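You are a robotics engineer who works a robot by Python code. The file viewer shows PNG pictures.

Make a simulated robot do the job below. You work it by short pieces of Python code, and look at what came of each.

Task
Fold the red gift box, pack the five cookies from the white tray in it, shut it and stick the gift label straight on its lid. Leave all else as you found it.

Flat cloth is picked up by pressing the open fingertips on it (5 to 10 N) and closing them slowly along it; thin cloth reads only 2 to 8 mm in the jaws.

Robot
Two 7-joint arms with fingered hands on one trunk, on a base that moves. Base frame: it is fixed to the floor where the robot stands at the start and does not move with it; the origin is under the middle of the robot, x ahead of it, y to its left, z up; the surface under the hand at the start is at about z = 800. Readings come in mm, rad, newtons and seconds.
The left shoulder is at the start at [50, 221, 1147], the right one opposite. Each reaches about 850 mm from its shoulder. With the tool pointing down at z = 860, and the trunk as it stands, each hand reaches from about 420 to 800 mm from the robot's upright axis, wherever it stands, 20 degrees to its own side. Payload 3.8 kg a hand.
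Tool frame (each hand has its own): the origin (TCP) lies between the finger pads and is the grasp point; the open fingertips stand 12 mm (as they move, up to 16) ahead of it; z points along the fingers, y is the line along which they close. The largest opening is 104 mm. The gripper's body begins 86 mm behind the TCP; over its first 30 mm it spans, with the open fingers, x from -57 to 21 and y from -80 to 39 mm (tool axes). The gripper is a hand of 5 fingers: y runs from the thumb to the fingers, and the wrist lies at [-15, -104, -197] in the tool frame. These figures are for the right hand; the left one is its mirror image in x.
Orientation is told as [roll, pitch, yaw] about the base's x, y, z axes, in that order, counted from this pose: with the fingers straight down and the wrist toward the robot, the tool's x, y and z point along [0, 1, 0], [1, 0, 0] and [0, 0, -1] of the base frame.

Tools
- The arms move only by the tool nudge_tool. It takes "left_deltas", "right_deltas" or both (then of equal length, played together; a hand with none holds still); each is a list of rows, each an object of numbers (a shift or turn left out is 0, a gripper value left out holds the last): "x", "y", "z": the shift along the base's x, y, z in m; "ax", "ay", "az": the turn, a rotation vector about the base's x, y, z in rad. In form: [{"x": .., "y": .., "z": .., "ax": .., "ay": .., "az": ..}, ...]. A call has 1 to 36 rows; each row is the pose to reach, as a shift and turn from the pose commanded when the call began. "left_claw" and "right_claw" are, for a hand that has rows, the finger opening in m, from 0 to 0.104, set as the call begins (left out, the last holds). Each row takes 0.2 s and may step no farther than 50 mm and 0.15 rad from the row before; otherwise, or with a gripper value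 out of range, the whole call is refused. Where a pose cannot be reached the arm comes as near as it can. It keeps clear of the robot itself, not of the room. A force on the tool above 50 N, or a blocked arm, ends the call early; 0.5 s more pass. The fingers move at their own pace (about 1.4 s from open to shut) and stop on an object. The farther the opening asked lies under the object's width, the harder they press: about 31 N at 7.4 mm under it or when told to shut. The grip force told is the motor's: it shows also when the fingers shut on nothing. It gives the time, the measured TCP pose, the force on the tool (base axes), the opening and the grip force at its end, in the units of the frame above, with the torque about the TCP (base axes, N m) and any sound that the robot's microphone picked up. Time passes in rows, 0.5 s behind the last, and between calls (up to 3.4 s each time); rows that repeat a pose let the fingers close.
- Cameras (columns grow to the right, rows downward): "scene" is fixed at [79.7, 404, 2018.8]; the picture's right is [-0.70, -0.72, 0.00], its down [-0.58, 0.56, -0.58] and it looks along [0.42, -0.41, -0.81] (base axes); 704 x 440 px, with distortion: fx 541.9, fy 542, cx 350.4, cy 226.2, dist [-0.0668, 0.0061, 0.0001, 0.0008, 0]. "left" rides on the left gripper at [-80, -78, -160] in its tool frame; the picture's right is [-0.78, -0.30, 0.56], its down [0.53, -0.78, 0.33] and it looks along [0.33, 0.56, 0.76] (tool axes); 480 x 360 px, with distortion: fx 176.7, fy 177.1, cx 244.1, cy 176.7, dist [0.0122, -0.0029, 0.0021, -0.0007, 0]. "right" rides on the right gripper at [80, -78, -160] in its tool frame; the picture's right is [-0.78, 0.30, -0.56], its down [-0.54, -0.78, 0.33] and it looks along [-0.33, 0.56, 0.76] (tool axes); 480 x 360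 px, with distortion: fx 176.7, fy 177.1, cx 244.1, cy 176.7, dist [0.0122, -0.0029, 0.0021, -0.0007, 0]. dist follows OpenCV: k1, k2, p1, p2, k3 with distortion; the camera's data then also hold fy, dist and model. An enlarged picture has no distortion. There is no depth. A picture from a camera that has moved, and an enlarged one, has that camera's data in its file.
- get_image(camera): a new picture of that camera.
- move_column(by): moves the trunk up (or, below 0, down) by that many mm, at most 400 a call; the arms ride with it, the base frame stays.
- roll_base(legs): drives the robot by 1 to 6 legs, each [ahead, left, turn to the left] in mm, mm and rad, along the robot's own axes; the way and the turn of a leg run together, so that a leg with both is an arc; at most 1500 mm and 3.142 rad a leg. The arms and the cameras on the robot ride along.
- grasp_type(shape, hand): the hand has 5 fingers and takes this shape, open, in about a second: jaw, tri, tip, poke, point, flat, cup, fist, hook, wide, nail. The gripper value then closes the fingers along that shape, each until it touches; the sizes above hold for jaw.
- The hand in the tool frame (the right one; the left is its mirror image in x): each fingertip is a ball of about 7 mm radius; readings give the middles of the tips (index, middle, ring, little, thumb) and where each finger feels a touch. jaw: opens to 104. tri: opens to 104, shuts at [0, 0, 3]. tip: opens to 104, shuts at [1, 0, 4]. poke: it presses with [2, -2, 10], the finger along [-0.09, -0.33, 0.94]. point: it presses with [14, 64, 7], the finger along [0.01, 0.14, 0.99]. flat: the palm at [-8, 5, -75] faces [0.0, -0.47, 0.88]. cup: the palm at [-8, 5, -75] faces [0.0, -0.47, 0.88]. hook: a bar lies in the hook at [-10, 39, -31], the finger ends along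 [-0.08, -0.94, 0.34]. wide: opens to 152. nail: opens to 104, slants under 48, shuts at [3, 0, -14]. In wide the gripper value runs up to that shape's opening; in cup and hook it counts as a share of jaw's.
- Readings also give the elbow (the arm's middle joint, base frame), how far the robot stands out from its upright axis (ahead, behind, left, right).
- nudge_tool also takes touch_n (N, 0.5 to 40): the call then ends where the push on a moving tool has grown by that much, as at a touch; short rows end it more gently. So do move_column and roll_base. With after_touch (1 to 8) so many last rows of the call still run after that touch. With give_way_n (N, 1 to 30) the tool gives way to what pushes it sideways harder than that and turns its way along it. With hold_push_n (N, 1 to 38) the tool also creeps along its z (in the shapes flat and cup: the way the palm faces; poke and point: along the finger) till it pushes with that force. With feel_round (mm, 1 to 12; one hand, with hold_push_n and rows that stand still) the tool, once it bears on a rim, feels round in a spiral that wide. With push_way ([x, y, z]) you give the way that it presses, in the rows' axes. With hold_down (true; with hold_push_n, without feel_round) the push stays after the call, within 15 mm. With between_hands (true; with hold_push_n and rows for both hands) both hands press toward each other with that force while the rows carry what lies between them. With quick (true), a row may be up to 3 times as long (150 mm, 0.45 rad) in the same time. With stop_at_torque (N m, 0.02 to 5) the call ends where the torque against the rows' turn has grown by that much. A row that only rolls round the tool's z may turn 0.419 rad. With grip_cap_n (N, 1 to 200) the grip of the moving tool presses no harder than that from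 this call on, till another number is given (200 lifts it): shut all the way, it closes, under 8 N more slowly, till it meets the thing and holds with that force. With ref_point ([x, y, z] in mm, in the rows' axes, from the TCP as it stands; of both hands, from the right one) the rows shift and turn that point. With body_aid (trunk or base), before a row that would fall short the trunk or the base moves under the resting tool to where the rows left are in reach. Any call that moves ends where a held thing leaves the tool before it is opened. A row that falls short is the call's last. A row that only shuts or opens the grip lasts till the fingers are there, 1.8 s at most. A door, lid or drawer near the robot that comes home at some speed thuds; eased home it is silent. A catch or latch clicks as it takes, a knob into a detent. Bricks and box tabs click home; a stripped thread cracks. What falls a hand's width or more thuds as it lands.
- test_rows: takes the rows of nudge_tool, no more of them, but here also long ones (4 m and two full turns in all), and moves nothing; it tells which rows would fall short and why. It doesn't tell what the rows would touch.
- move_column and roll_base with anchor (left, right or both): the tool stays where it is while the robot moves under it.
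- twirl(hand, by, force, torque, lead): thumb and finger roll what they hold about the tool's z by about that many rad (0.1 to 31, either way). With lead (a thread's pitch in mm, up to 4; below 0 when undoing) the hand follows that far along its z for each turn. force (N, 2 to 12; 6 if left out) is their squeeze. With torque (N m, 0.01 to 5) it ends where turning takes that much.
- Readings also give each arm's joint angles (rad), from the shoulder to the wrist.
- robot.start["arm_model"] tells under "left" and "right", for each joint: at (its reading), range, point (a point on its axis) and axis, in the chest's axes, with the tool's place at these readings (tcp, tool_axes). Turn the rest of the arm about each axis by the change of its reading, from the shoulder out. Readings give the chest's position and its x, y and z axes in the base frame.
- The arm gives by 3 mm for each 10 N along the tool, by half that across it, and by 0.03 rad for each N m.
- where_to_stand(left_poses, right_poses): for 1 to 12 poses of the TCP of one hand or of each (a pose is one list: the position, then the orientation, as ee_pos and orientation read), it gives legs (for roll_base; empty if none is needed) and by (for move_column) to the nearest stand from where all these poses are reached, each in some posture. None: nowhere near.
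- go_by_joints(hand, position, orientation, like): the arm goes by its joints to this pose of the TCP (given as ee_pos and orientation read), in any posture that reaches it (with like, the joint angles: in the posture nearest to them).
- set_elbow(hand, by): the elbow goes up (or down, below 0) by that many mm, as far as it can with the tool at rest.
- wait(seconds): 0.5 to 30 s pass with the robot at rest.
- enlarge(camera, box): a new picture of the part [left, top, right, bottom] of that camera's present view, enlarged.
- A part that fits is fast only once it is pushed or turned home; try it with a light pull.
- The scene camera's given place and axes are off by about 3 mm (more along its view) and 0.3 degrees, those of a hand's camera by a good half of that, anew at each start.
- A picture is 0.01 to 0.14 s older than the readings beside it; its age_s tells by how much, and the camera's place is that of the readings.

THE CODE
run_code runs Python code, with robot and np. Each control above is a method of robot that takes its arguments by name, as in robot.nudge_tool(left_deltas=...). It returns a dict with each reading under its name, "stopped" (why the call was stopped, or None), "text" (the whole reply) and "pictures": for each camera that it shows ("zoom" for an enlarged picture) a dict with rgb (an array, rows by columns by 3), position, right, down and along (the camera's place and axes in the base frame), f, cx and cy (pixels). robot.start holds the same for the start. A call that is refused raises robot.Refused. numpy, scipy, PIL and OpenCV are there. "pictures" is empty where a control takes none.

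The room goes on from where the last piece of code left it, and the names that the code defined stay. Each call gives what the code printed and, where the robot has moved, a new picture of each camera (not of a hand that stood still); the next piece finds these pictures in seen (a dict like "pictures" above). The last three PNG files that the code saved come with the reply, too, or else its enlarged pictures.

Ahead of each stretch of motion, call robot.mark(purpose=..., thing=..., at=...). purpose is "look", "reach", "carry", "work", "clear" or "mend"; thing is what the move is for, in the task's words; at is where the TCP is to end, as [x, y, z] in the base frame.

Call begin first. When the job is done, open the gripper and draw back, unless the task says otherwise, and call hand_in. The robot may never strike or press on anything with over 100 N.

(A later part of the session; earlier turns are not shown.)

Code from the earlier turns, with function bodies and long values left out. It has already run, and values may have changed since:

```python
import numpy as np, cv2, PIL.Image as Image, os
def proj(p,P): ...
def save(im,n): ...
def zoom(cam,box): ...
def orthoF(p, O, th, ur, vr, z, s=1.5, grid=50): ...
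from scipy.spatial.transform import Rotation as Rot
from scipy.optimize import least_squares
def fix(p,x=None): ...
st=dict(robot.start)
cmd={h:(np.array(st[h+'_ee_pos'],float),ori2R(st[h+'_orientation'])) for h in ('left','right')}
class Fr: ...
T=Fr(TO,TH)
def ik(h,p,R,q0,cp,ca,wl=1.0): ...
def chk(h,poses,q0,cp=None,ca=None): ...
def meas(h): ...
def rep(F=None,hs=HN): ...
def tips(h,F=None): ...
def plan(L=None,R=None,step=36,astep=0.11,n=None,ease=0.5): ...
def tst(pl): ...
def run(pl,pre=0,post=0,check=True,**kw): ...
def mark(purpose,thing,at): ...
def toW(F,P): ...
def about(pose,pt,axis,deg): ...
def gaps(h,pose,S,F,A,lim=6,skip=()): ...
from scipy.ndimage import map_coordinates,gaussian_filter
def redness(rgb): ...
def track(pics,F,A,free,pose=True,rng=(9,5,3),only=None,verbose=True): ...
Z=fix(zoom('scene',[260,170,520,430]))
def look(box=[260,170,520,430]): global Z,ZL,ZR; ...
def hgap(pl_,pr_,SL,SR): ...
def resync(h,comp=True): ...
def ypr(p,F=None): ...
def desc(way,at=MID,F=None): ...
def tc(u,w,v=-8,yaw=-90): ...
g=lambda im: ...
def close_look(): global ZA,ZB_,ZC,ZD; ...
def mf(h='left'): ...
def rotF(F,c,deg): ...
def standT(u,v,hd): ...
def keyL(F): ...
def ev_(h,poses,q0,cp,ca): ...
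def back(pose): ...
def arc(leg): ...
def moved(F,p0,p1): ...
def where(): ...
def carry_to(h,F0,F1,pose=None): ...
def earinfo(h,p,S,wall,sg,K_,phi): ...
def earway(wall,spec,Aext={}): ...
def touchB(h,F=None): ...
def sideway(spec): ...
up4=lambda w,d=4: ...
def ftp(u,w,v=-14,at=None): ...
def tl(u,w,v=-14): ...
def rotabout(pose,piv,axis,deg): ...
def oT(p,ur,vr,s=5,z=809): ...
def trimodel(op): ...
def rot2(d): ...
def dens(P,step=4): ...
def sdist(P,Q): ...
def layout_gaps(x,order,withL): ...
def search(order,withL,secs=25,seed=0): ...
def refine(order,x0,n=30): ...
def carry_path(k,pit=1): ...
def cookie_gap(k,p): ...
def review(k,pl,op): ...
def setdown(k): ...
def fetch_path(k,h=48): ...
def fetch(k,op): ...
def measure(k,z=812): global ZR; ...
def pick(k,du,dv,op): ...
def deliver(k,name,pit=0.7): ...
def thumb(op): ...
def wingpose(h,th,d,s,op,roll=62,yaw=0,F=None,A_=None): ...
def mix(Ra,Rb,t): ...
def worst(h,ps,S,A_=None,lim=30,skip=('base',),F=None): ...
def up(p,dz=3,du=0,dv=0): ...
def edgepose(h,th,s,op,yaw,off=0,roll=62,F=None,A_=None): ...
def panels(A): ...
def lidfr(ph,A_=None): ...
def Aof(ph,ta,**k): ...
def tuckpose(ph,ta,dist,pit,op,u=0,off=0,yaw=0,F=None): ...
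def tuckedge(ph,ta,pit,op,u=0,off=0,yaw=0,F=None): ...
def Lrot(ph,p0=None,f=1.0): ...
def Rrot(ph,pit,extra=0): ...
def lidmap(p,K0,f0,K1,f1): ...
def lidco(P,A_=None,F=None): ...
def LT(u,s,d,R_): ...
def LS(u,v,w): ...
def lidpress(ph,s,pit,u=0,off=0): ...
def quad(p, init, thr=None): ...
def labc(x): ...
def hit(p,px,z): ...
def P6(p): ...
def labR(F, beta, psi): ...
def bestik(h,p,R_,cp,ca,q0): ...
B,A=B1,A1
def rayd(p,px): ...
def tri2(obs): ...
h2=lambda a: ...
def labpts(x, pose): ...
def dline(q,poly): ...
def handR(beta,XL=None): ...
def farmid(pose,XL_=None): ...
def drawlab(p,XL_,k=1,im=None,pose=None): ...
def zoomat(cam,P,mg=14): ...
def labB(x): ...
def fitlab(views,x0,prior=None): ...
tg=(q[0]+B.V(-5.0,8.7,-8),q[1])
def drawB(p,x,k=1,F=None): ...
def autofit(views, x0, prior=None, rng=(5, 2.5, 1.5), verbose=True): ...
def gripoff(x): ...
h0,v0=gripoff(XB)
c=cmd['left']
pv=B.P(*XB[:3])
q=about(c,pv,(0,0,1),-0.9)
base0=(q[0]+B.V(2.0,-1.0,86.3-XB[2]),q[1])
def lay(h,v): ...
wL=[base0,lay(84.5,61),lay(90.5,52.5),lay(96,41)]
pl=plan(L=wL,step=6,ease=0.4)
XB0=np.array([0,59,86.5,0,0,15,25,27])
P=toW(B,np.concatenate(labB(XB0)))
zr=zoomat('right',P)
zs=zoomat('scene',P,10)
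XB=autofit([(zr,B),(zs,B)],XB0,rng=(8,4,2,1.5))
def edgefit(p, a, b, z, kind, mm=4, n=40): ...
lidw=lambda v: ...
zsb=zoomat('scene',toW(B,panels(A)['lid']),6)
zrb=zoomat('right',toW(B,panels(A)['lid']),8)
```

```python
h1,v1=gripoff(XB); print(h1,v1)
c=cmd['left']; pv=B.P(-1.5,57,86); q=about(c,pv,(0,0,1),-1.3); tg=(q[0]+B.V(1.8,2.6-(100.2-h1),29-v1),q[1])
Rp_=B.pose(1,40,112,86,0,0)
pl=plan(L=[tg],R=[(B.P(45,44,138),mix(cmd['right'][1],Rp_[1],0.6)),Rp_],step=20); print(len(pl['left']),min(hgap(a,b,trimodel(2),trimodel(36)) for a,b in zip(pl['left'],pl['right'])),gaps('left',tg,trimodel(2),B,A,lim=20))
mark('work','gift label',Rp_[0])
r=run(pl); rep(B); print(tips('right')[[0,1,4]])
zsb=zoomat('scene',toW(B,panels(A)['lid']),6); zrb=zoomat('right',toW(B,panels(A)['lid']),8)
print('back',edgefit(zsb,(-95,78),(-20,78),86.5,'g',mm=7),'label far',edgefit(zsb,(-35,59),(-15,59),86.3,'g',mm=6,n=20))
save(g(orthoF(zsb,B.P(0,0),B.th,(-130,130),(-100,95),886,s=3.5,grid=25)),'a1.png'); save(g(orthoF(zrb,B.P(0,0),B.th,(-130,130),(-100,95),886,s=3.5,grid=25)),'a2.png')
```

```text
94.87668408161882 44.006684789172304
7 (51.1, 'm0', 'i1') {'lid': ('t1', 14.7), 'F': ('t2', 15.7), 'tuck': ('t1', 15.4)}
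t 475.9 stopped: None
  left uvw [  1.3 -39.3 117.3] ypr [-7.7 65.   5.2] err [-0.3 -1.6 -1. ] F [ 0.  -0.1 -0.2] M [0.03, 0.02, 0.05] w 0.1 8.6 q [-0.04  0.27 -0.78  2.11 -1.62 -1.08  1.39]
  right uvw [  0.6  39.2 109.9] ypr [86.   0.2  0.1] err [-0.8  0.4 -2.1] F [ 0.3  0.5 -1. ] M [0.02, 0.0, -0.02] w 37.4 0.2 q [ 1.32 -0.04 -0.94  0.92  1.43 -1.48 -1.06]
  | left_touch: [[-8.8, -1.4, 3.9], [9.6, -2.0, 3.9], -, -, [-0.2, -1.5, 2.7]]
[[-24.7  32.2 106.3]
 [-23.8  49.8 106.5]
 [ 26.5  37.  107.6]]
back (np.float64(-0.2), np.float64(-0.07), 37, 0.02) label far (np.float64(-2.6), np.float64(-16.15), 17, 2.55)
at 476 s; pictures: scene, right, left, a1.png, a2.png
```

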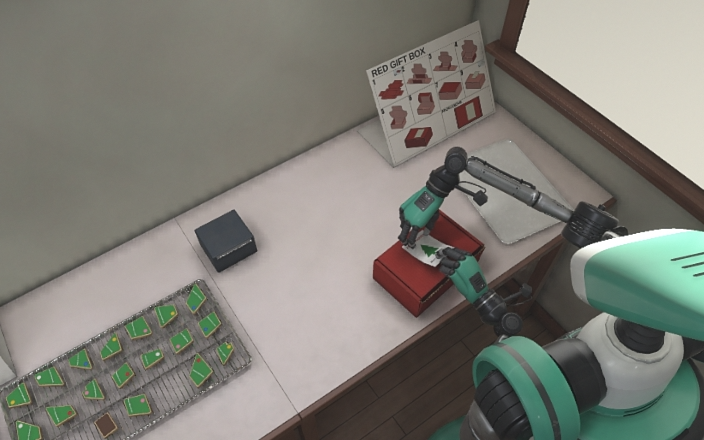

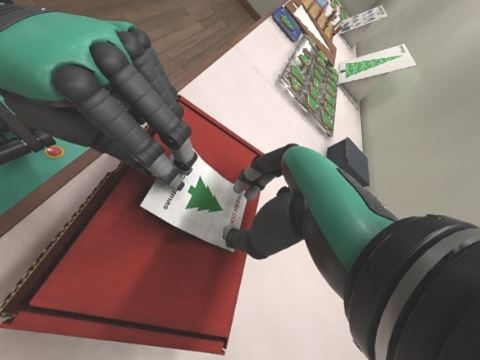

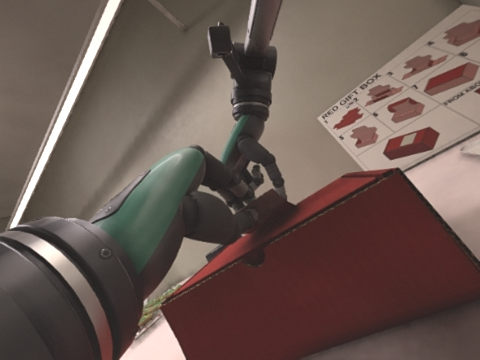

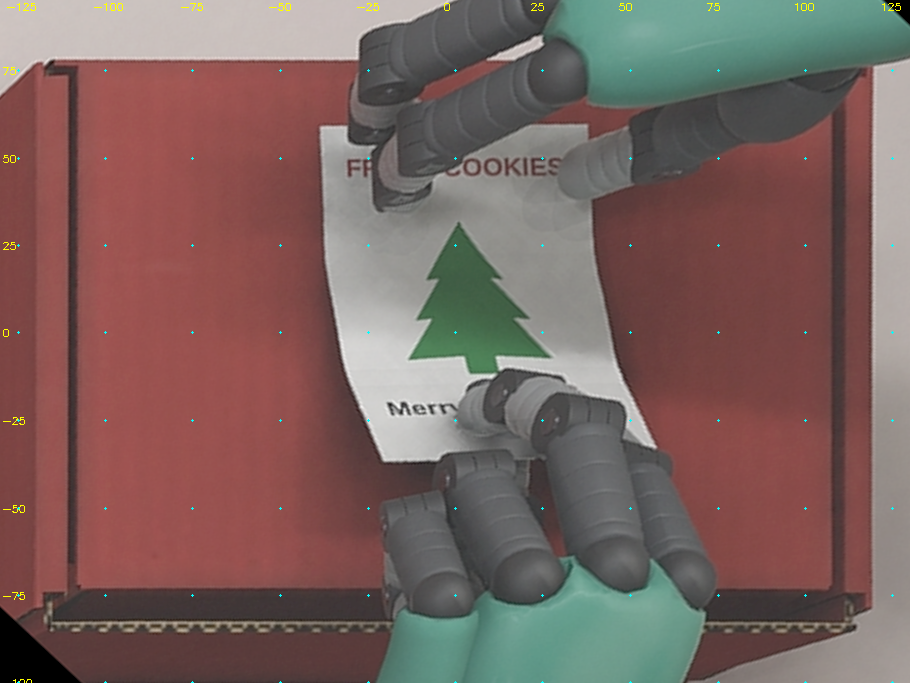

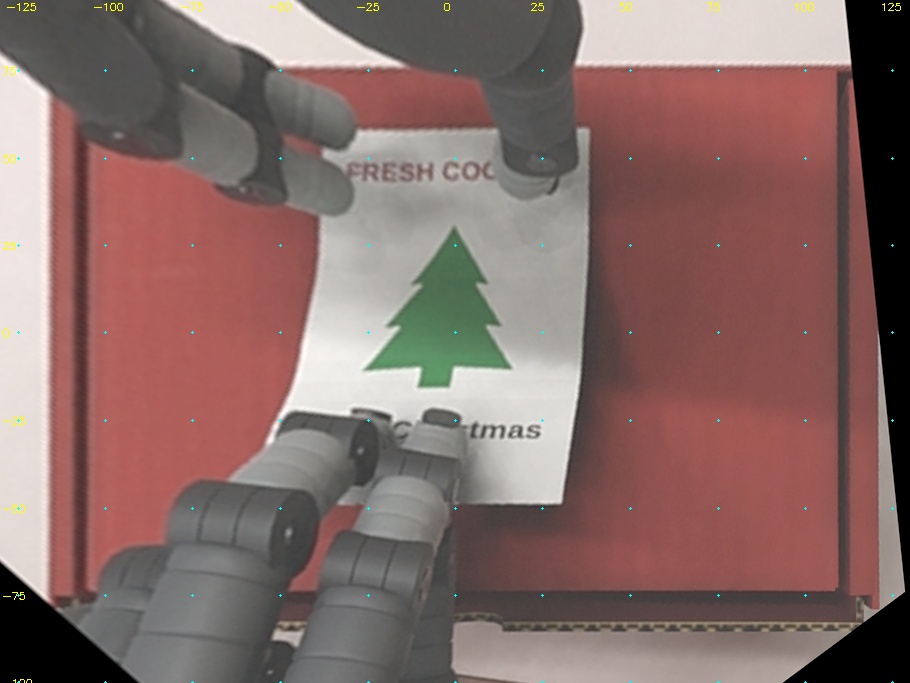

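```python
c=cmd['right']; tg=(c[0]+B.V(0,0,-16),c[1])
mark('work','gift label',tg[0])
r=run(plan(R=[tg],n=5,ease=0),touch_n=2.5); rep(B,['right'])
r=run({'right':[cmd['right']]*5},hold_push_n=6,hold_down=True,push_way=[0,0,-1],check=False); rep(B); print(touchB('right'),touchB('left'))
zsb=zoomat('scene',toW(B,panels(A)['lid']),6); zrb=zoomat('right',toW(B,panels(A)['lid']),8)
save(g(orthoF(zsb,B.P(0,0),B.th,(-130,130),(-100,95),886,s=3.5,grid=25)),'a1.png'); save(g(orthoF(zrb,B.P(0,0),B.th,(-130,130),(-100,95),886,s=3.5,grid=25)),'a2.png')
```

```text
t 477.7 stopped: stopped in row 5 (right hand): the force on the tool changed by as much as was asked; the commanded pose now lies on the row's line, as far along as the tool got
  right uvw [ 0.6 38.8 98.5] ypr [86.   0.2  0.1] err [0. 0. 0.] F [ 1.4 -1.1  1. ] M [-0.06, 0.0, 0.02] w 37.1 0.1 q [ 1.34 -0.02 -1.02  0.91  1.5  -1.42 -1.07]
  | left_touch: [[-8.7, -1.6, 3.7], [9.4, -2.0, 4.2], -, -, [-0.4, -2.4, 3.3]]
  | right_touch: [-, -, -, -, [4.1, -29.0, 11.9]]
t 478.9 stopped: None
  left uvw [  1.4 -39.6 117.5] ypr [-7.9 64.9  5.2] err [-0.6 -1.6 -0.8] F [ 1.   1.2 -0.6] M [-0.03, -0.01, 0.0] w 0.1 8.4 q [-0.04  0.27 -0.78  2.1  -1.62 -1.08  1.39]
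  right uvw [ 0.7 38.6 98.7] ypr [85.8 -0.1  0.2] err [-0.1 -0.7  1.6] F [ 0.4 -0.5  7.5] M [-0.2, 0.01, 0.0] w 35.5 0.0 q [ 1.34 -0.02 -1.02  0.91  1.49 -1.43 -1.07]
  | left_mean force: [0.47, 0.11, -0.09]
  | left_touch: [[-8.9, -1.0, 3.2], [8.7, -2.2, 3.9], -, -, [-0.1, -2.0, 2.8]]
  | right_mean force: [-0.55, 0.11, 4.55]
  | right_touch: [-, -, -, -, [4.2, -29.1, 12.1]]
[[29.5, 32.2, 86.7]] [[10.3, -37.6, 114.9], [-7.3, -36.6, 114.2], [1.4, -38.0, 114.5]]
at 479 s; pictures: scene, right, a1.png, a2.png
```

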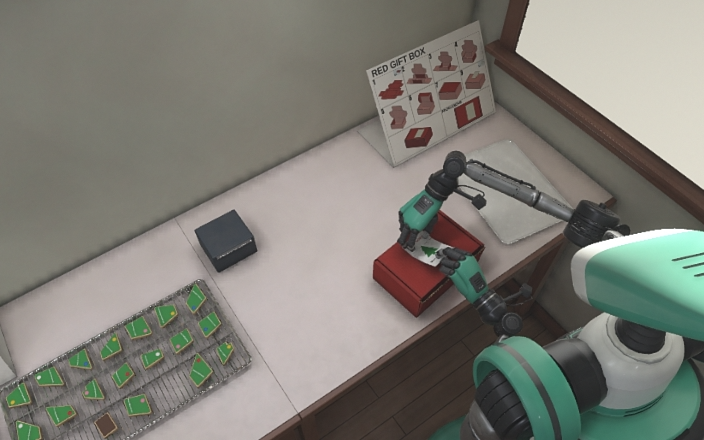

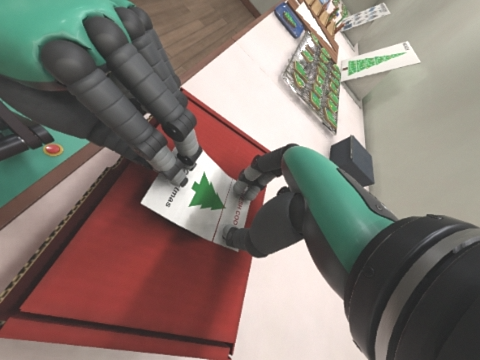

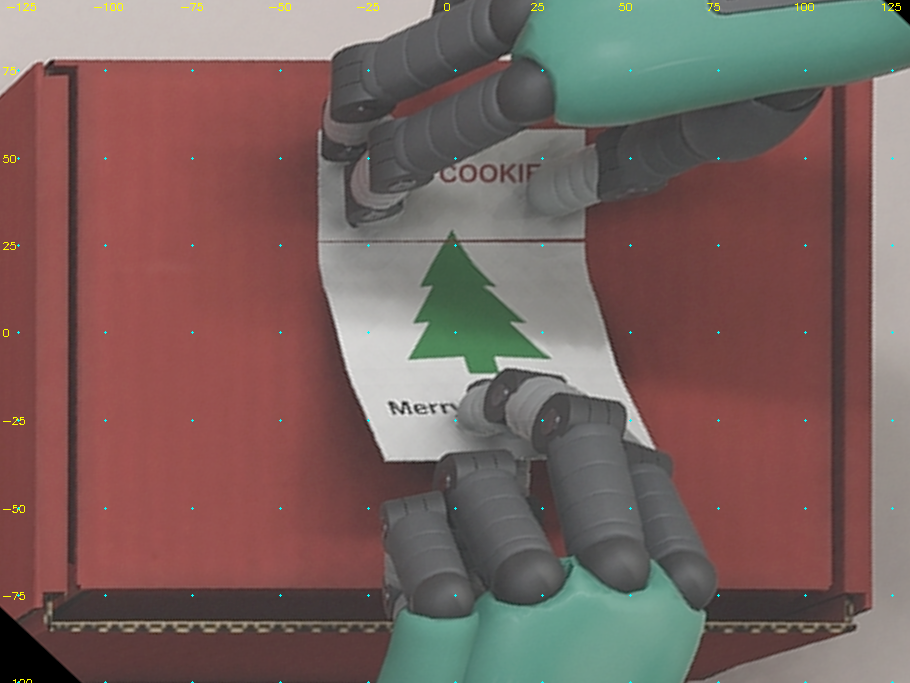

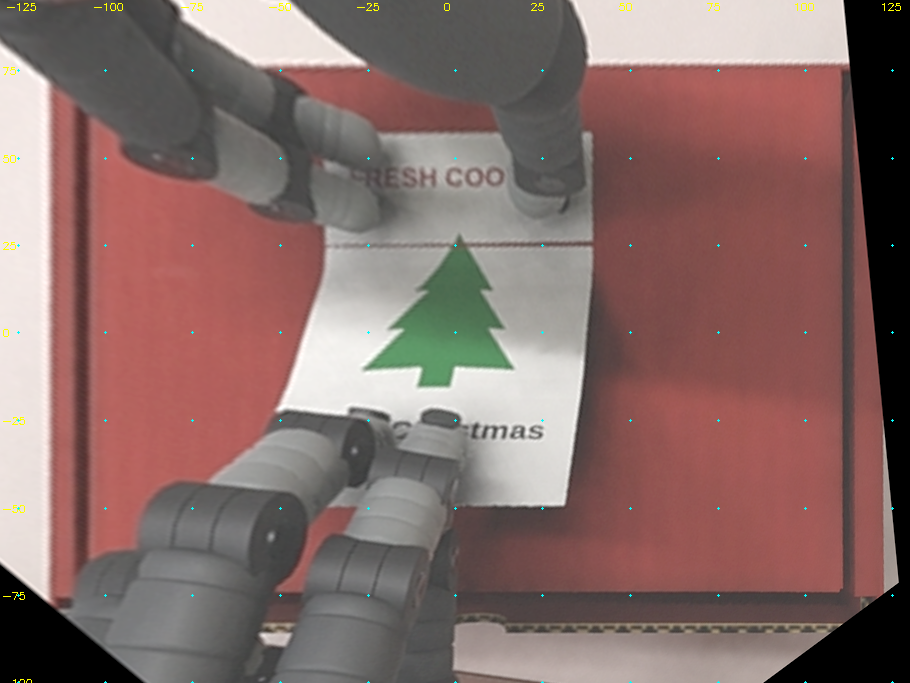

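```python
c=cmd['left']; Rq=B.R(-20,25,0)
wL=[(c[0]+B.V(0,-14,3),c[1]),(c[0]+B.V(-4,-32,6),c[1]),(c[0]+B.V(-70,-34,26),mix(c[1],Rq,0.35)),(B.P(-150,-35,155),mix(c[1],Rq,0.75)),(B.P(-225,5,160),Rq)]
pl=plan(L=wL,step=24); print(len(pl['left']),worst('left',pl['left'],trimodel(24)),tst(pl))
chk('left',pl['left'][::3]+pl['left'][-1:],np.array(st['left_joint angles']))
mark('clear','gift label',wL[-1][0])
r=run(pl,pre=2,left_claw=0.022); rep(B); print(touchB('right'))
zsb=zoomat('scene',toW(B,panels(A)['lid']),6); zrb=zoomat('right',toW(B,panels(A)['lid']),8)
save(g(orthoF(zsb,B.P(0,0),B.th,(-130,130),(-100,95),885,s=3.5,grid=25)),'a1.png'); save(g(orthoF(zrb,B.P(0,0),B.th,(-130,130),(-100,95),885,s=3.5,grid=25)),'a2.png')
```

```text
14 {'F': ('t1', 6.4, 0), 'lid': ('t0', 12.0, 0), 'tuck': ('t1', 12.7, 0)} left hand would fall short: row 6, 7, 8, 9, 10, 11, 12, 13, 14 (row 6: joint 4 at its end (1 is at the shoulder); short by 18.0 mm and 0.07 rad; the last pose is in reach with the trunk moved by 50.0 mm; with body_aid the robot looks for a place from which the rows are in reach)
   l [ 0.    0.33 -0.85  2.13 -1.59 -1.16  1.38] err 0.0 elbow [100. 106. 867.] wrist [ 196. -206.  910.]
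   l [-0.12  0.42 -0.8   2.34 -1.48 -1.13  1.26] err 0.0 elbow [ 79. 142. 879.] wrist [ 176. -166.  944.]
   l [ 1.13  1.05 -1.77  2.5  -0.62 -1.71  1.69] err 46.8 elbow [ 307.  203. 1052.] wrist [ 219. -106.  980.]
   l [ 1.74  1.6  -2.03  2.5  -0.07 -0.93  1.6 ] err 57.1 elbow [ 214.  297. 1138.] wrist [ 3.190e+02 -1.000e+00  1.047e+03]
   l [ 1.72  1.87 -1.84  2.5   0.4  -0.68  1.18] err 24.7 elbow [ 140.  320. 1142.] wrist [ 334.   60. 1088.]
   l [ 1.67  1.9  -1.77  2.5   0.46 -0.65  1.14] err 16.2 elbow [ 131.  322. 1148.] wrist [ 334.   69. 1093.]
Traceback (most recent call last):
  File "code220", line 6, in <module>
    r=run(pl,pre=2,left_claw=0.022); rep(B); print(touchB('right'))
  File "code14", line 52, in run
    if 'every row is in reach' not in t: raise RuntimeError(t)
                                         ^^^^^^^^^^^^^^^^^^^^^
RuntimeError: left hand would fall short: row 8, 9, 10, 11, 12, 13, 14, 15, 16 (row 8: joint 4 at its end (1 is at the shoulder); short by 19.0 mm and 0.07 rad; the last pose is in reach with the trunk moved by 50.0 mm; with body_aid the robot looks for a place from which the rows are in reach)
at 479 s; pictures: scene
```

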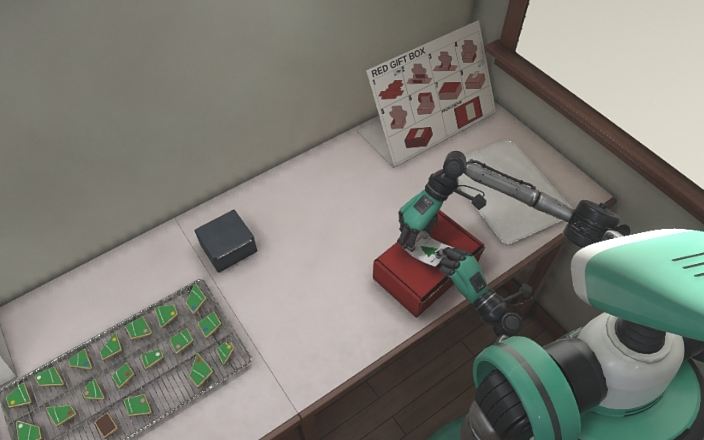

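```python
c=cmd['left']; Rq=B.R(-8,58,0)
wL=[(c[0]+B.V(0,-14,3),c[1]),(c[0]+B.V(-5,-31,6),c[1]),(B.P(-75,-48,131),c[1]),(B.P(-160,12,136),mix(c[1],Rq,0.5)),(B.P(-235,105,136),Rq)]
pl=plan(L=wL,step=27); print(len(pl['left']),worst('left',pl['left'],trimodel(24)),tst(pl),min(hgap(p,meas('right'),trimodel(24),trimodel(36)) for p in pl['left']))
mark('clear','gift label',wL[-1][0])
r=run(pl,pre=2,left_claw=0.022); rep(B); print(touchB('right'))
zsb=zoomat('scene',toW(B,panels(A)['lid']),6); zrb=zoomat('right',toW(B,panels(A)['lid']),8)
save(g(orthoF(zsb,B.P(0,0),B.th,(-130,130),(-100,95),885,s=3.5,grid=25)),'a1.png'); save(g(orthoF(zrb,B.P(0,0),B.th,(-130,130),(-100,95),885,s=3.5,grid=25)),'a2.png')
```

```text
15 {'F': ('t1', 6.5, 0), 'lid': ('t0', 12.2, 0), 'tuck': ('t1', 13.4, 0), 'eFl': ('t1', 21.8, 6), 'wl': ('t1', 24.4, 6), 'Sl': ('t1', 19.4, 6), 'Il': ('t1', 19.2, 6)} every row is in reach (56.9, 'i0', 't2')
t 484.0 stopped: None
  left uvw [-234.3  104.5  137.3] ypr [-7.1 57.9 -0.5] err [-0.5 -0.7  1.3] F [ 0.2 -0.1  0.7] M [0.0, -0.01, 0.0] w 24.5 0.2 q [-0.35  0.98  0.03  2.2  -0.93 -0.73  1.77]
  right uvw [ 0.  39.3 98.2] ypr [85.9  0.1  0.1] err [0.6 0.  1.1] F [-0.5  1.   5.6] M [-0.04, 0.04, 0.01] w 37.3 0.1 q [ 1.33 -0.02 -1.02  0.9   1.49 -1.42 -1.08]
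  | left_touch: [-, -, -, -, [-1.4, -14.5, 3.6]]
  | right_touch: [[12.0, 26.5, 12.5], -, -, -, [4.4, -29.4, 12.3]]
[[-27.3, 29.1, 85.8], [29.0, 32.8, 85.9]]
at 484 s; pictures: scene, left, a1.png, a2.png
```

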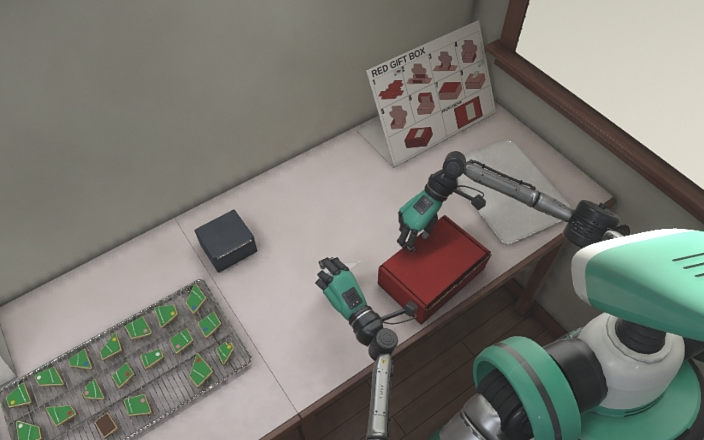

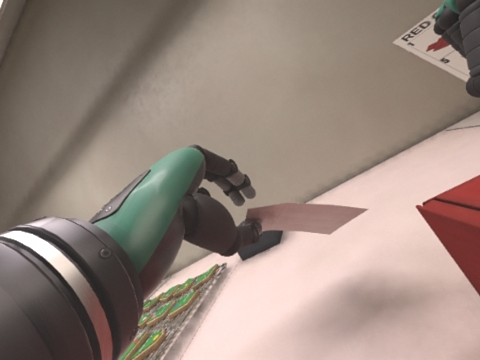

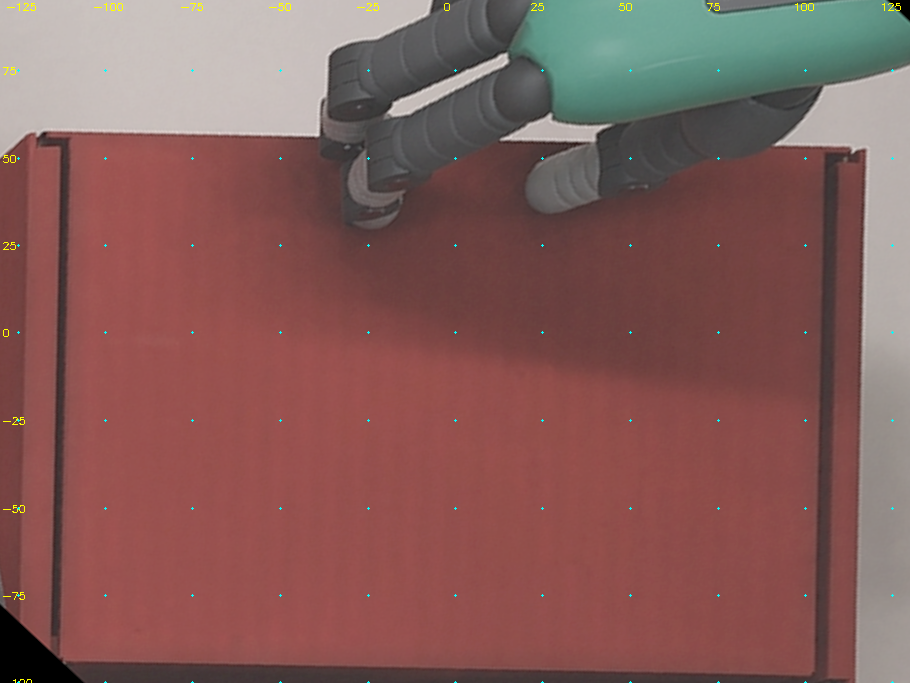

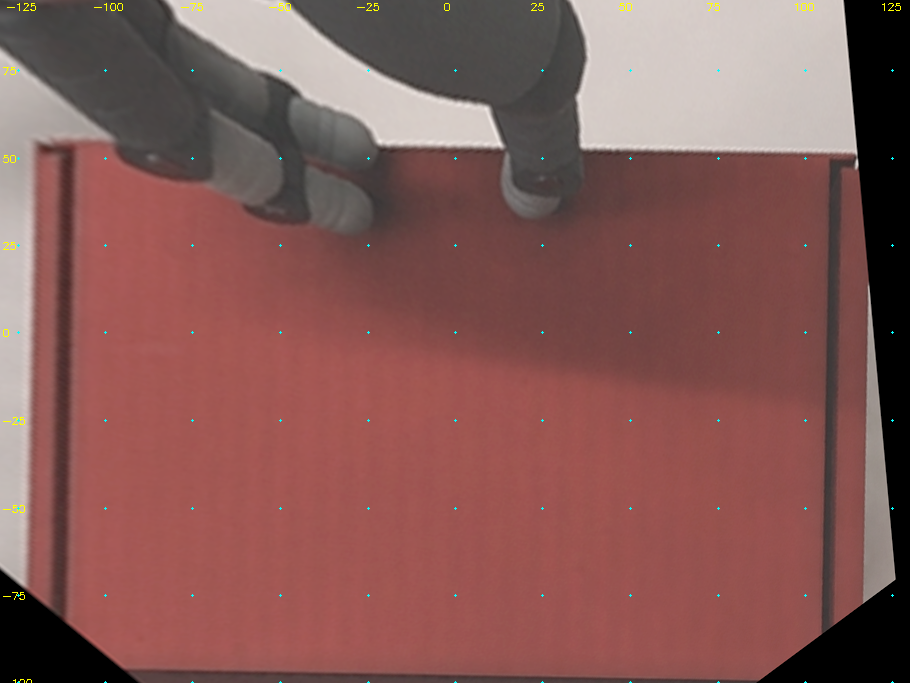

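```python
zl=fix(zoom('left',[225,165,385,265])); save(cv2.resize(g(zl['rgb']),None,fx=2,fy=2),'a1.png')
zs=fix(zoom('scene',[305,240,385,300])); save(g(zs['rgb']),'a2.png')
look([340,170,510,335]); Bg=Fr(B.P(-2,-23),B.th+np.radians(-1.2)); B1,A1=track([Z],Bg,dict(A),['lid','F']); print(T.inv(B1.P(0,0)),np.degrees(B1.th-T.th))
print(st['text'])
zr=fix(zoom('right',[150,0,330,150])); save(cv2.resize(g(zr['rgb']),None,fx=2,fy=2),'a3.png')
```

```text
shift [-2.1  0.4  0.1] {'lid': 92.7, 'F': 84.0} n 145 med 0.15
[222.53595388 100.82269499   0.        ] 6.977906442075159
clock: 484.0
left_ee_pos: [577.1, -8.6, 937.3]
left_orientation: [-0.009, -1.011, -0.146]
left_ft_force: [-0.1, -0.2, 0.7]
left_moment: [0.0, -0.01, 0.0]
left_grip_width: 24.5
left_grasp_force: 0.2
left_shape: tri
left_fingertips: [[-8.7, 18.3, 3.9], [8.9, 18.7, 4.3], [25.2, -6.6, -55.5], [36.2, -7.7, -61.7], [-0.1, -22.5, 2.4]]
left_touch: [-, -, -, -, [-1.4, -14.5, 3.6]]
left_joint angles: [-0.347, 0.977, 0.028, 2.204, -0.929, -0.731, 1.772]
left_elbow: [132.4, 272.0, 995.5]
right_ee_pos: [506.7, -241.4, 898.2]
right_orientation: [0.002, -0.002, 1.478]
right_ft_force: [1.0, 0.5, 5.6]
right_still pressing with: 6
right_moment: [-0.04, 0.04, 0.01]
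right_grip_width: 37.3
right_grasp_force: 0.1
right_shape: tri
right_fingertips: [[8.7, 24.8, 3.7], [-8.9, 25.1, 3.5], [-24.9, -6.9, -54.7], [-36.1, -8.5, -62.4], [0.3, -26.0, 2.2]]
right_touch: [[12.0, 26.5, 12.5], -, -, -, [4.4, -29.4, 12.3]]
right_joint angles: [1.333, -0.024, -1.018, 0.899, 1.492, -1.422, -1.079]
right_elbow: [200.8, -450.2, 1059.1]
left joints allow a turn about the tool's z of: [5.411, -3.316]
trunk travel left (down, up): [-228.0, 228.0]
robot x, y, heading: [-38.2, -160.2, -0.371]
stands out: [635.0, 375.0, 543.0, 321.0]
chest position: [-25.3, -161.3, 1156.4]
chest axes: [[0.9245, -0.3563, -0.1357], [0.3596, 0.9331, -0.0002], [0.1267, -0.0487, 0.9907]]
at 484 s; pictures: a1.png, a2.png, a3.png
```

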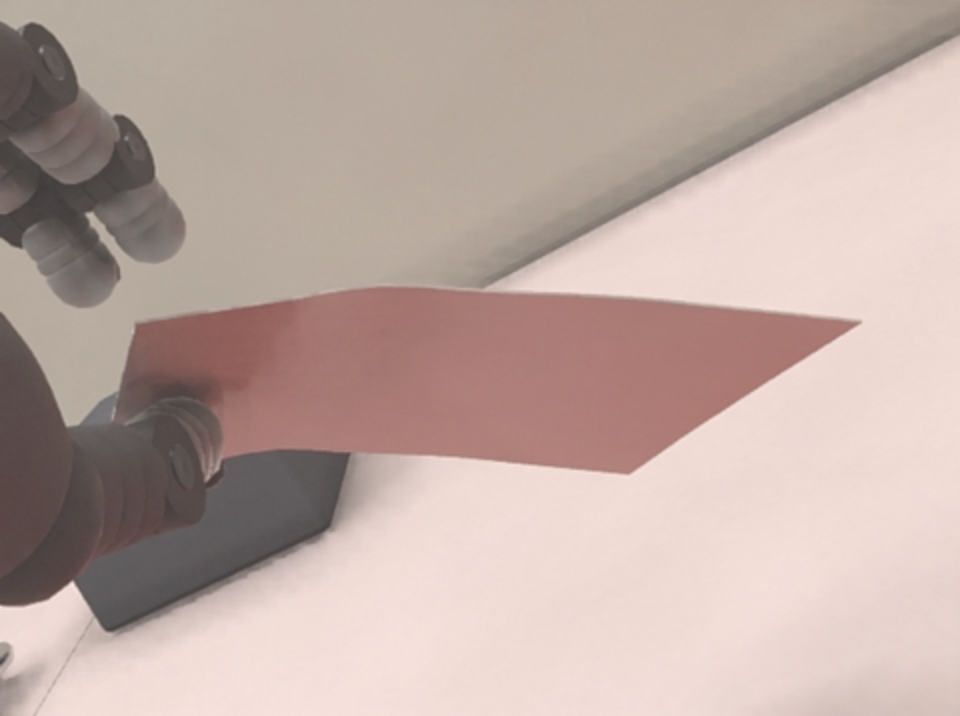

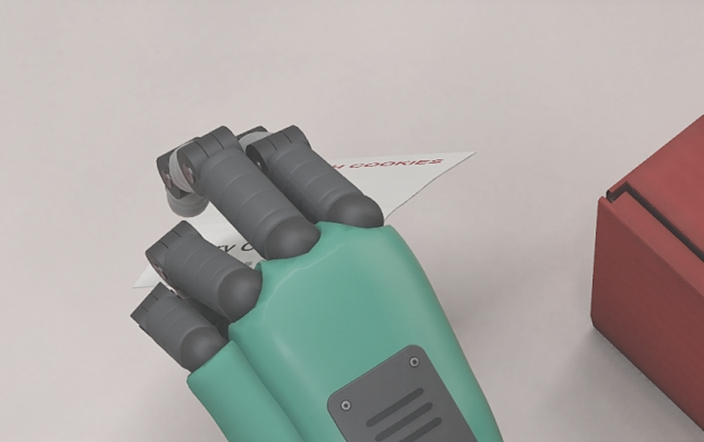

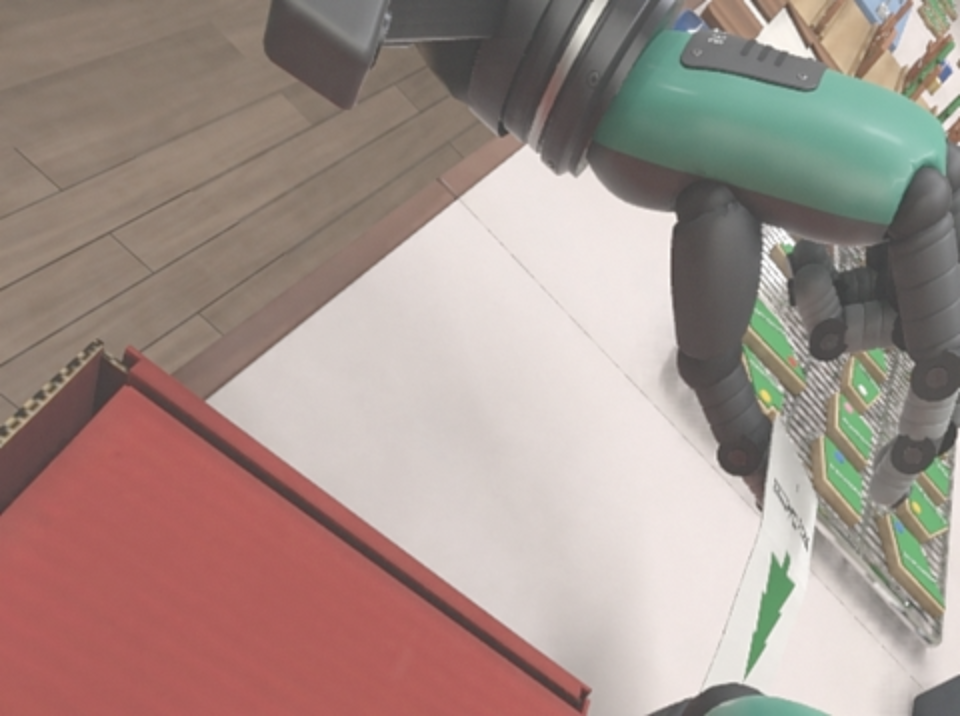

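```python
Bprev=B; B=B1; A=dict(A1)
pH=meas('left')
obsL={'NR':h2((136,323)),'FR':h2((862,321)),'FL':h2((630,473))}
edgeR=[h2(a) for a in ((260,303),(375,287),(500,290),(620,296),(740,308))]; edgeL=[h2(a) for a in ((230,456),(300,449),(420,455),(520,463))]; edgeN=[h2(a) for a in ((126,370),(116,412))]
obsS={'FR':(478,152),'NL':(133,287)}
def f(x):
    Lp,Rp=labpts(x[:8],pH); r=[]; k=200/zl['f']; C={'NR':Rp[0],'FR':Rp[-1],'FL':Lp[-1],'NL':Lp[0]}
    for n in obsL: r+=list((proj(zl,C[n][None])[0]-obsL[n])*k*2)
    r+=[dline(q,proj(zl,Rp))*k*2 for q in edgeR]+[dline(q,proj(zl,Lp))*k*2 for q in edgeL]+[dline(q,proj(zl,np.array([Rp[0],Lp[0]])))*k*2 for q in edgeN]
    for n in obsS: r+=list(((proj(zs,C[n][None])[0]-obsS[n])*1300/zs['f']-x[8:]))
    return np.array(r+list(x[8:]*0.2))
so=least_squares(f,np.r_[6,-14,-3,-45,0,5,17,17,0,0]); print(so.x.round(1),round(so.cost,2)); XL=so.x[:8]
save(drawlab(zl,XL,2),'a1.png'); save(drawlab(zs,XL,1),'a2.png'); save(drawlab(zr,XL,2),'a3.png')
Rl=Rot.from_euler('yz',np.radians(XL[3:5])).as_matrix(); a=np.radians(XL[5]); e1=Rl@np.array([0,-np.sin(a),np.cos(a)]); n1=Rl@np.array([0,np.cos(a),np.sin(a)])
d=np.array([-0.1,-22.5,2.4])-XL[:3]; print('thumb centre on strip: across',d@Rl[:,0],'along',d@e1,'under',-d@n1,'normal',n1.round(2))
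TH=np.array([-0.1,-22.5,2.4])
def stripR(slope):  # hand orientation that puts the held strip square to the box with this slope
    return B.R(0,90-slope,0)@np.c_[Rl[:,0],n1,e1].T
q=np.array(st['left_joint angles'])
for slope,pos in ((30,(0,-22,160)),(30,(0,-45,108)),(50,(0,-50,108)),(70,(0,-54,108))):
    R_=stripR(slope); p=B.P(*pos)-R_@TH; qq,e,pts=ik('left',p,R_,np.array([0,0.27,-0.78,2.1,-1.6,-1.1,1.4]),st['chest position'],st['chest axes']); print(slope,ypr((p,R_)),qq.round(2),round(e,1),'wrist',B.inv(pts[5]).round(),'elbow',T.inv(pts[3]).round(),tst({'left':[(p,R_)]})[:150])
```

```text
[  9.4 -13.2  -0.7 -49.9   2.9   3.4  15.6  19.1  -1.3  -2. ] 0.97
thumb centre on strip: across -3.9985362708656043 along 10.106274606356736 under 8.261166669961932 normal [-0.1   0.99  0.04]
30 [ 5. 66. 46.] [ 0.39 -0.18 -0.83  1.56 -1.92 -1.79  0.86] 0.0 wrist [ 146. -181.  147.] elbow [ 107. -218.   82.] every row is in reach
30 [ 5. 66. 46.] [ 0.29 -0.19 -0.84  1.47 -1.97 -1.83  1.  ] 0.0 wrist [ 146. -204.   95.] elbow [ 106. -246.   75.] every row is in reach
50 [ 3. 46. 48.] [ 0.3  -0.23 -0.82  1.61 -1.75 -1.81  0.69] 0.0 wrist [ 146. -204.  151.] elbow [ 114. -246.   78.] every row is in reach
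70 [ 2. 26. 49.] [ 0.35 -0.28 -0.77  1.66 -1.52 -1.88  0.4 ] 0.0 wrist [ 146. -184.  201.] elbow [ 131. -233.   87.] every row is in reach
at 484 s; pictures: scene, a1.png, a2.png, a3.png
```

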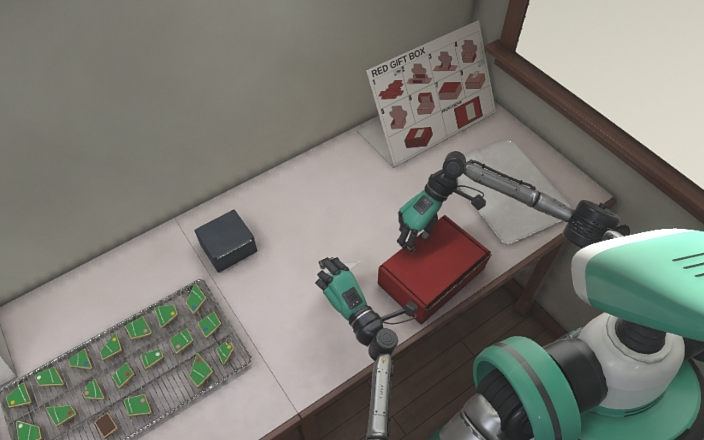

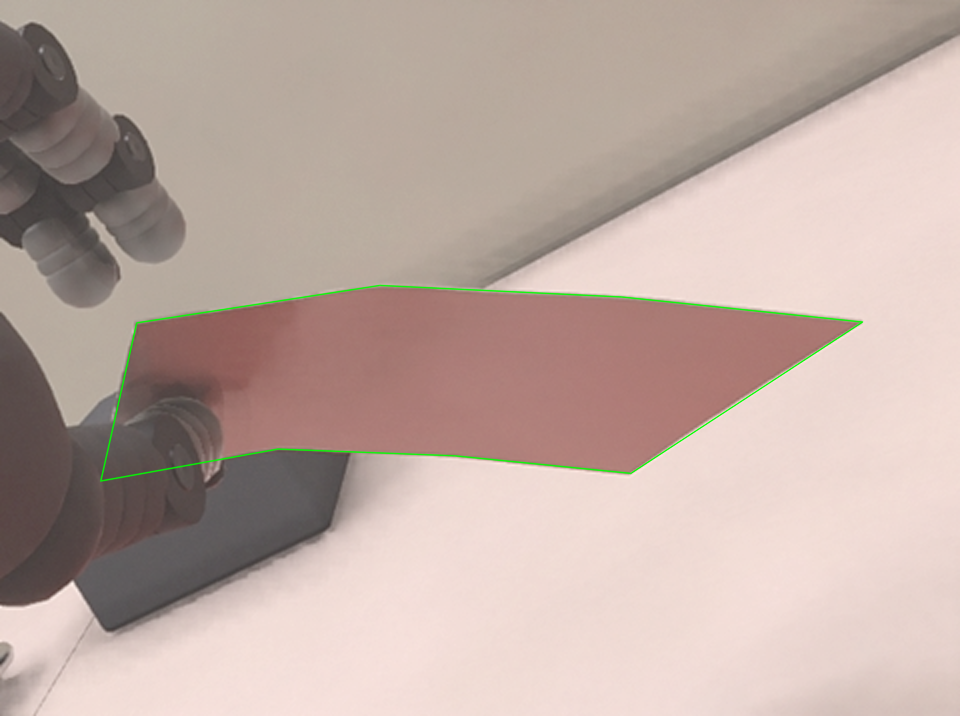

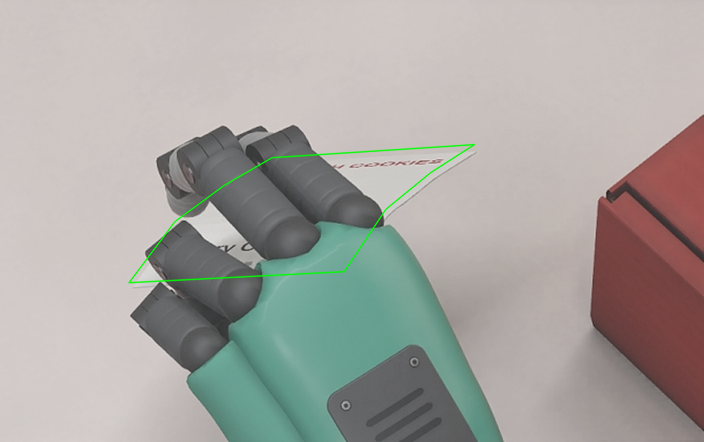

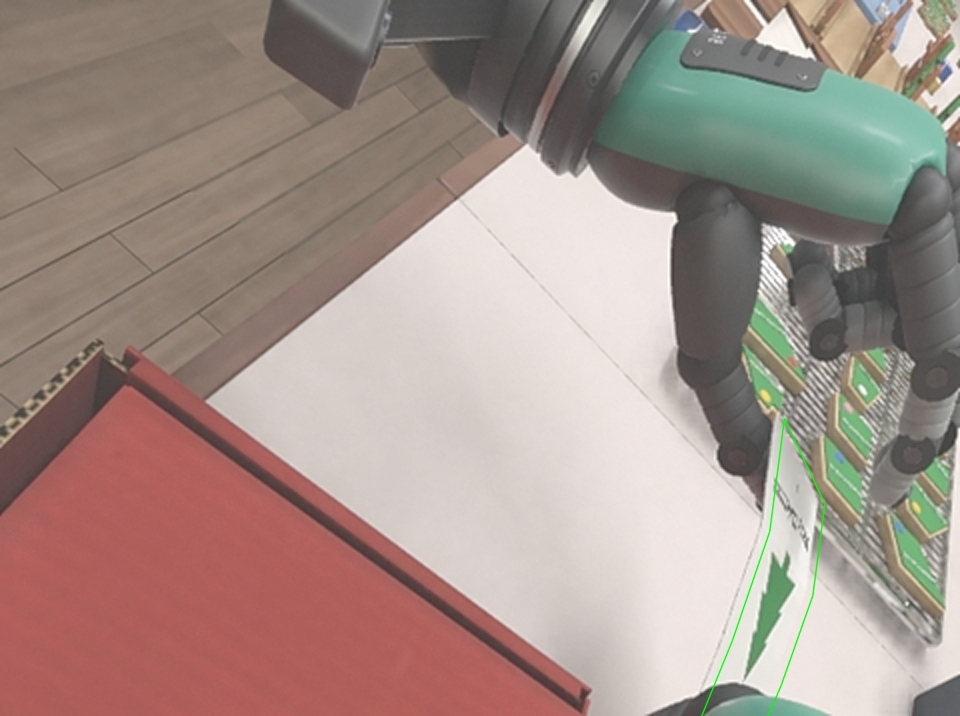

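```python
resync('right'); cL=cmd['left']; cR=cmd['right']
Rs=stripR(29); hovT=B.P(-4*0+4.0,59-78-4,86+14+69-7.2); hov=(hovT-Rs@TH,Rs)
print('hover far edge',B.inv(farmid(hov)).round(1))
wL=[(B.P(-175,85,180),mix(cL[1],Rs,0.35)),(B.P(-85,20,200),mix(cL[1],Rs,0.8)),(hov[0]+B.V(-18,4,12),Rs),hov]
Rw=B.pose(95,52,152,82,0,0)
wR=[(cR[0]+np.array([0,0,32.]),cR[1]),(B.P(60,56,150),Rw[1]),Rw,Rw]
plL=plan(L=wL,step=22)['left']; plR=plan(R=wR[:3],n=8)['right']; pl={'left':plL,'right':plR+[plR[-1]]*(len(plL)-8)}
print(len(plL),tst(pl)); print(min(hgap(a,b,trimodel(24),trimodel(36)) for a,b in zip(pl['left'],pl['right'])))
for p in plL[::2]:
    Lp,Rp=labpts(XL,p); print(B.inv(Lp[-1]).round(),B.inv(Rp[-1]).round(),end=' | ')
Rp_=B.pose(1,43,98,86,0,0)
for slope,pos in ((30,(4,-45,103)),(48,(4,-42,102)),(65,(4,-37,105)),(65,(4,-65,107))):
    R_=stripR(slope); p=(B.P(*pos)-R_@TH,R_); print('\n',slope,hgap(p,Rp_,trimodel(24),trimodel(36)),gaps('left',p,trimodel(24),B,A,lim=15),tst({'left':[p]})[:80])
```

```text
hover far edge [  0.   61.8 103.2]
16 every row is in reach
(51.4, 'i2', 'i4')
[-173.  178.   55.] [-127.  124.   82.] | [-164.  172.   73.] [-111.  123.   97.] | [-151.  160.   89.] [-90. 119. 109.] | [-137.  140.  102.] [-68. 109. 116.] | [-119.  114.  112.] [-46.  95. 121.] | [-97.  91. 116.] [-21.  81. 120.] | [-71.  72. 117.] [  5.  71. 117.] | [-47.  64. 111.] [ 29.  64. 111.] | 
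 30 (40.9, 'i1', 't3') {'lid': ('t1', 10.8), 'F': ('t2', 9.4), 'tuck': ('t2', 12.8)} every row is in reach

 48 (28.0, 'i2', 't3') {'lid': ('t1', 14.2)} every row is in reach

 65 (7.2, 'm2', 't3') {} every row is in reach

 65 (33.0, 'm2', 't3') {} every row is in reach
at 484 s; pictures: scene
```

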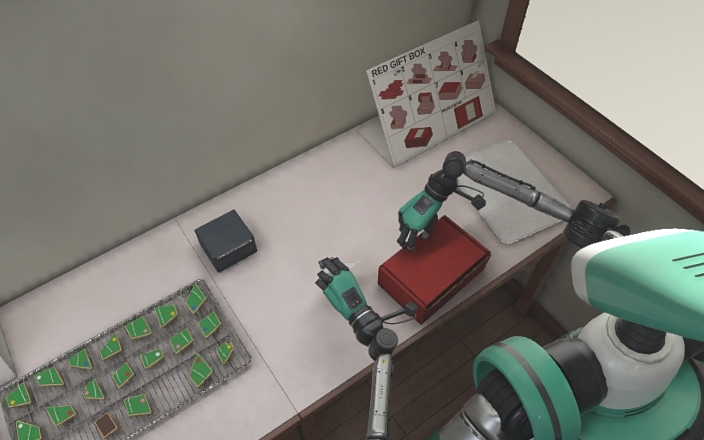

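```python
mark('mend','gift label',hov[0])
r=run(pl,post=2); rep(B); print(touchB('left'))
look([340,170,510,335]); B1,A1=track([Z],B,dict(A),['lid','F'])
XB0=np.array([0,56,98,0,0,47,45,30.]); P=toW(B,np.concatenate(labB(XB0)))
zr=zoomat('right',P,22); zs=zoomat('scene',P,12)
XB=autofit([(zr,B),(zs,B)],XB0,rng=(10,6,3,1.5))
save(drawB(zr,XB,2),'a1.png'); save(drawB(zs,XB,1),'a3.png')
```

```text
t 488.1 stopped: None
  left uvw [  6.3 -15.4 181.5] ypr [ 5.2 66.7 45.3] err [ 0.1 -1.3 -1.6] F [0.5 0.4 1.3] M [-0.02, 0.03, 0.02] w 24.4 0.0 q [ 0.59 -0.05 -1.03  1.53 -1.71 -2.01  0.82]
  right uvw [ 95.3  51.7 149.6] ypr [82.2 -0.2 -0.1] err [-0.3 -0.3 -2.4] F [ 0.2 -0.3 -0.4] M [0.03, -0.01, 0.03] w 37.3 0.2 q [ 1.34  0.2  -0.92  1.1   1.52 -1.54 -1.  ]
  | left_mean force: [0.05, -0.09, -0.31]
  | left_touch: [-, -, -, -, [-0.5, -14.5, 2.5]]
  | right_mean force: [0.27, -0.06, -0.49]
[[5.2, -19.3, 167.3]]
shift [-0.2 -0.1 -0. ] {'lid': 92.4, 'F': 84.0} n 156 med 0.1
[ 6.7 60.8 95.6 -0.4  1.4 46.4 43.1 29.8] n 126 med 0.13
at 488 s; pictures: scene, right, left, a1.png, a3.png
```

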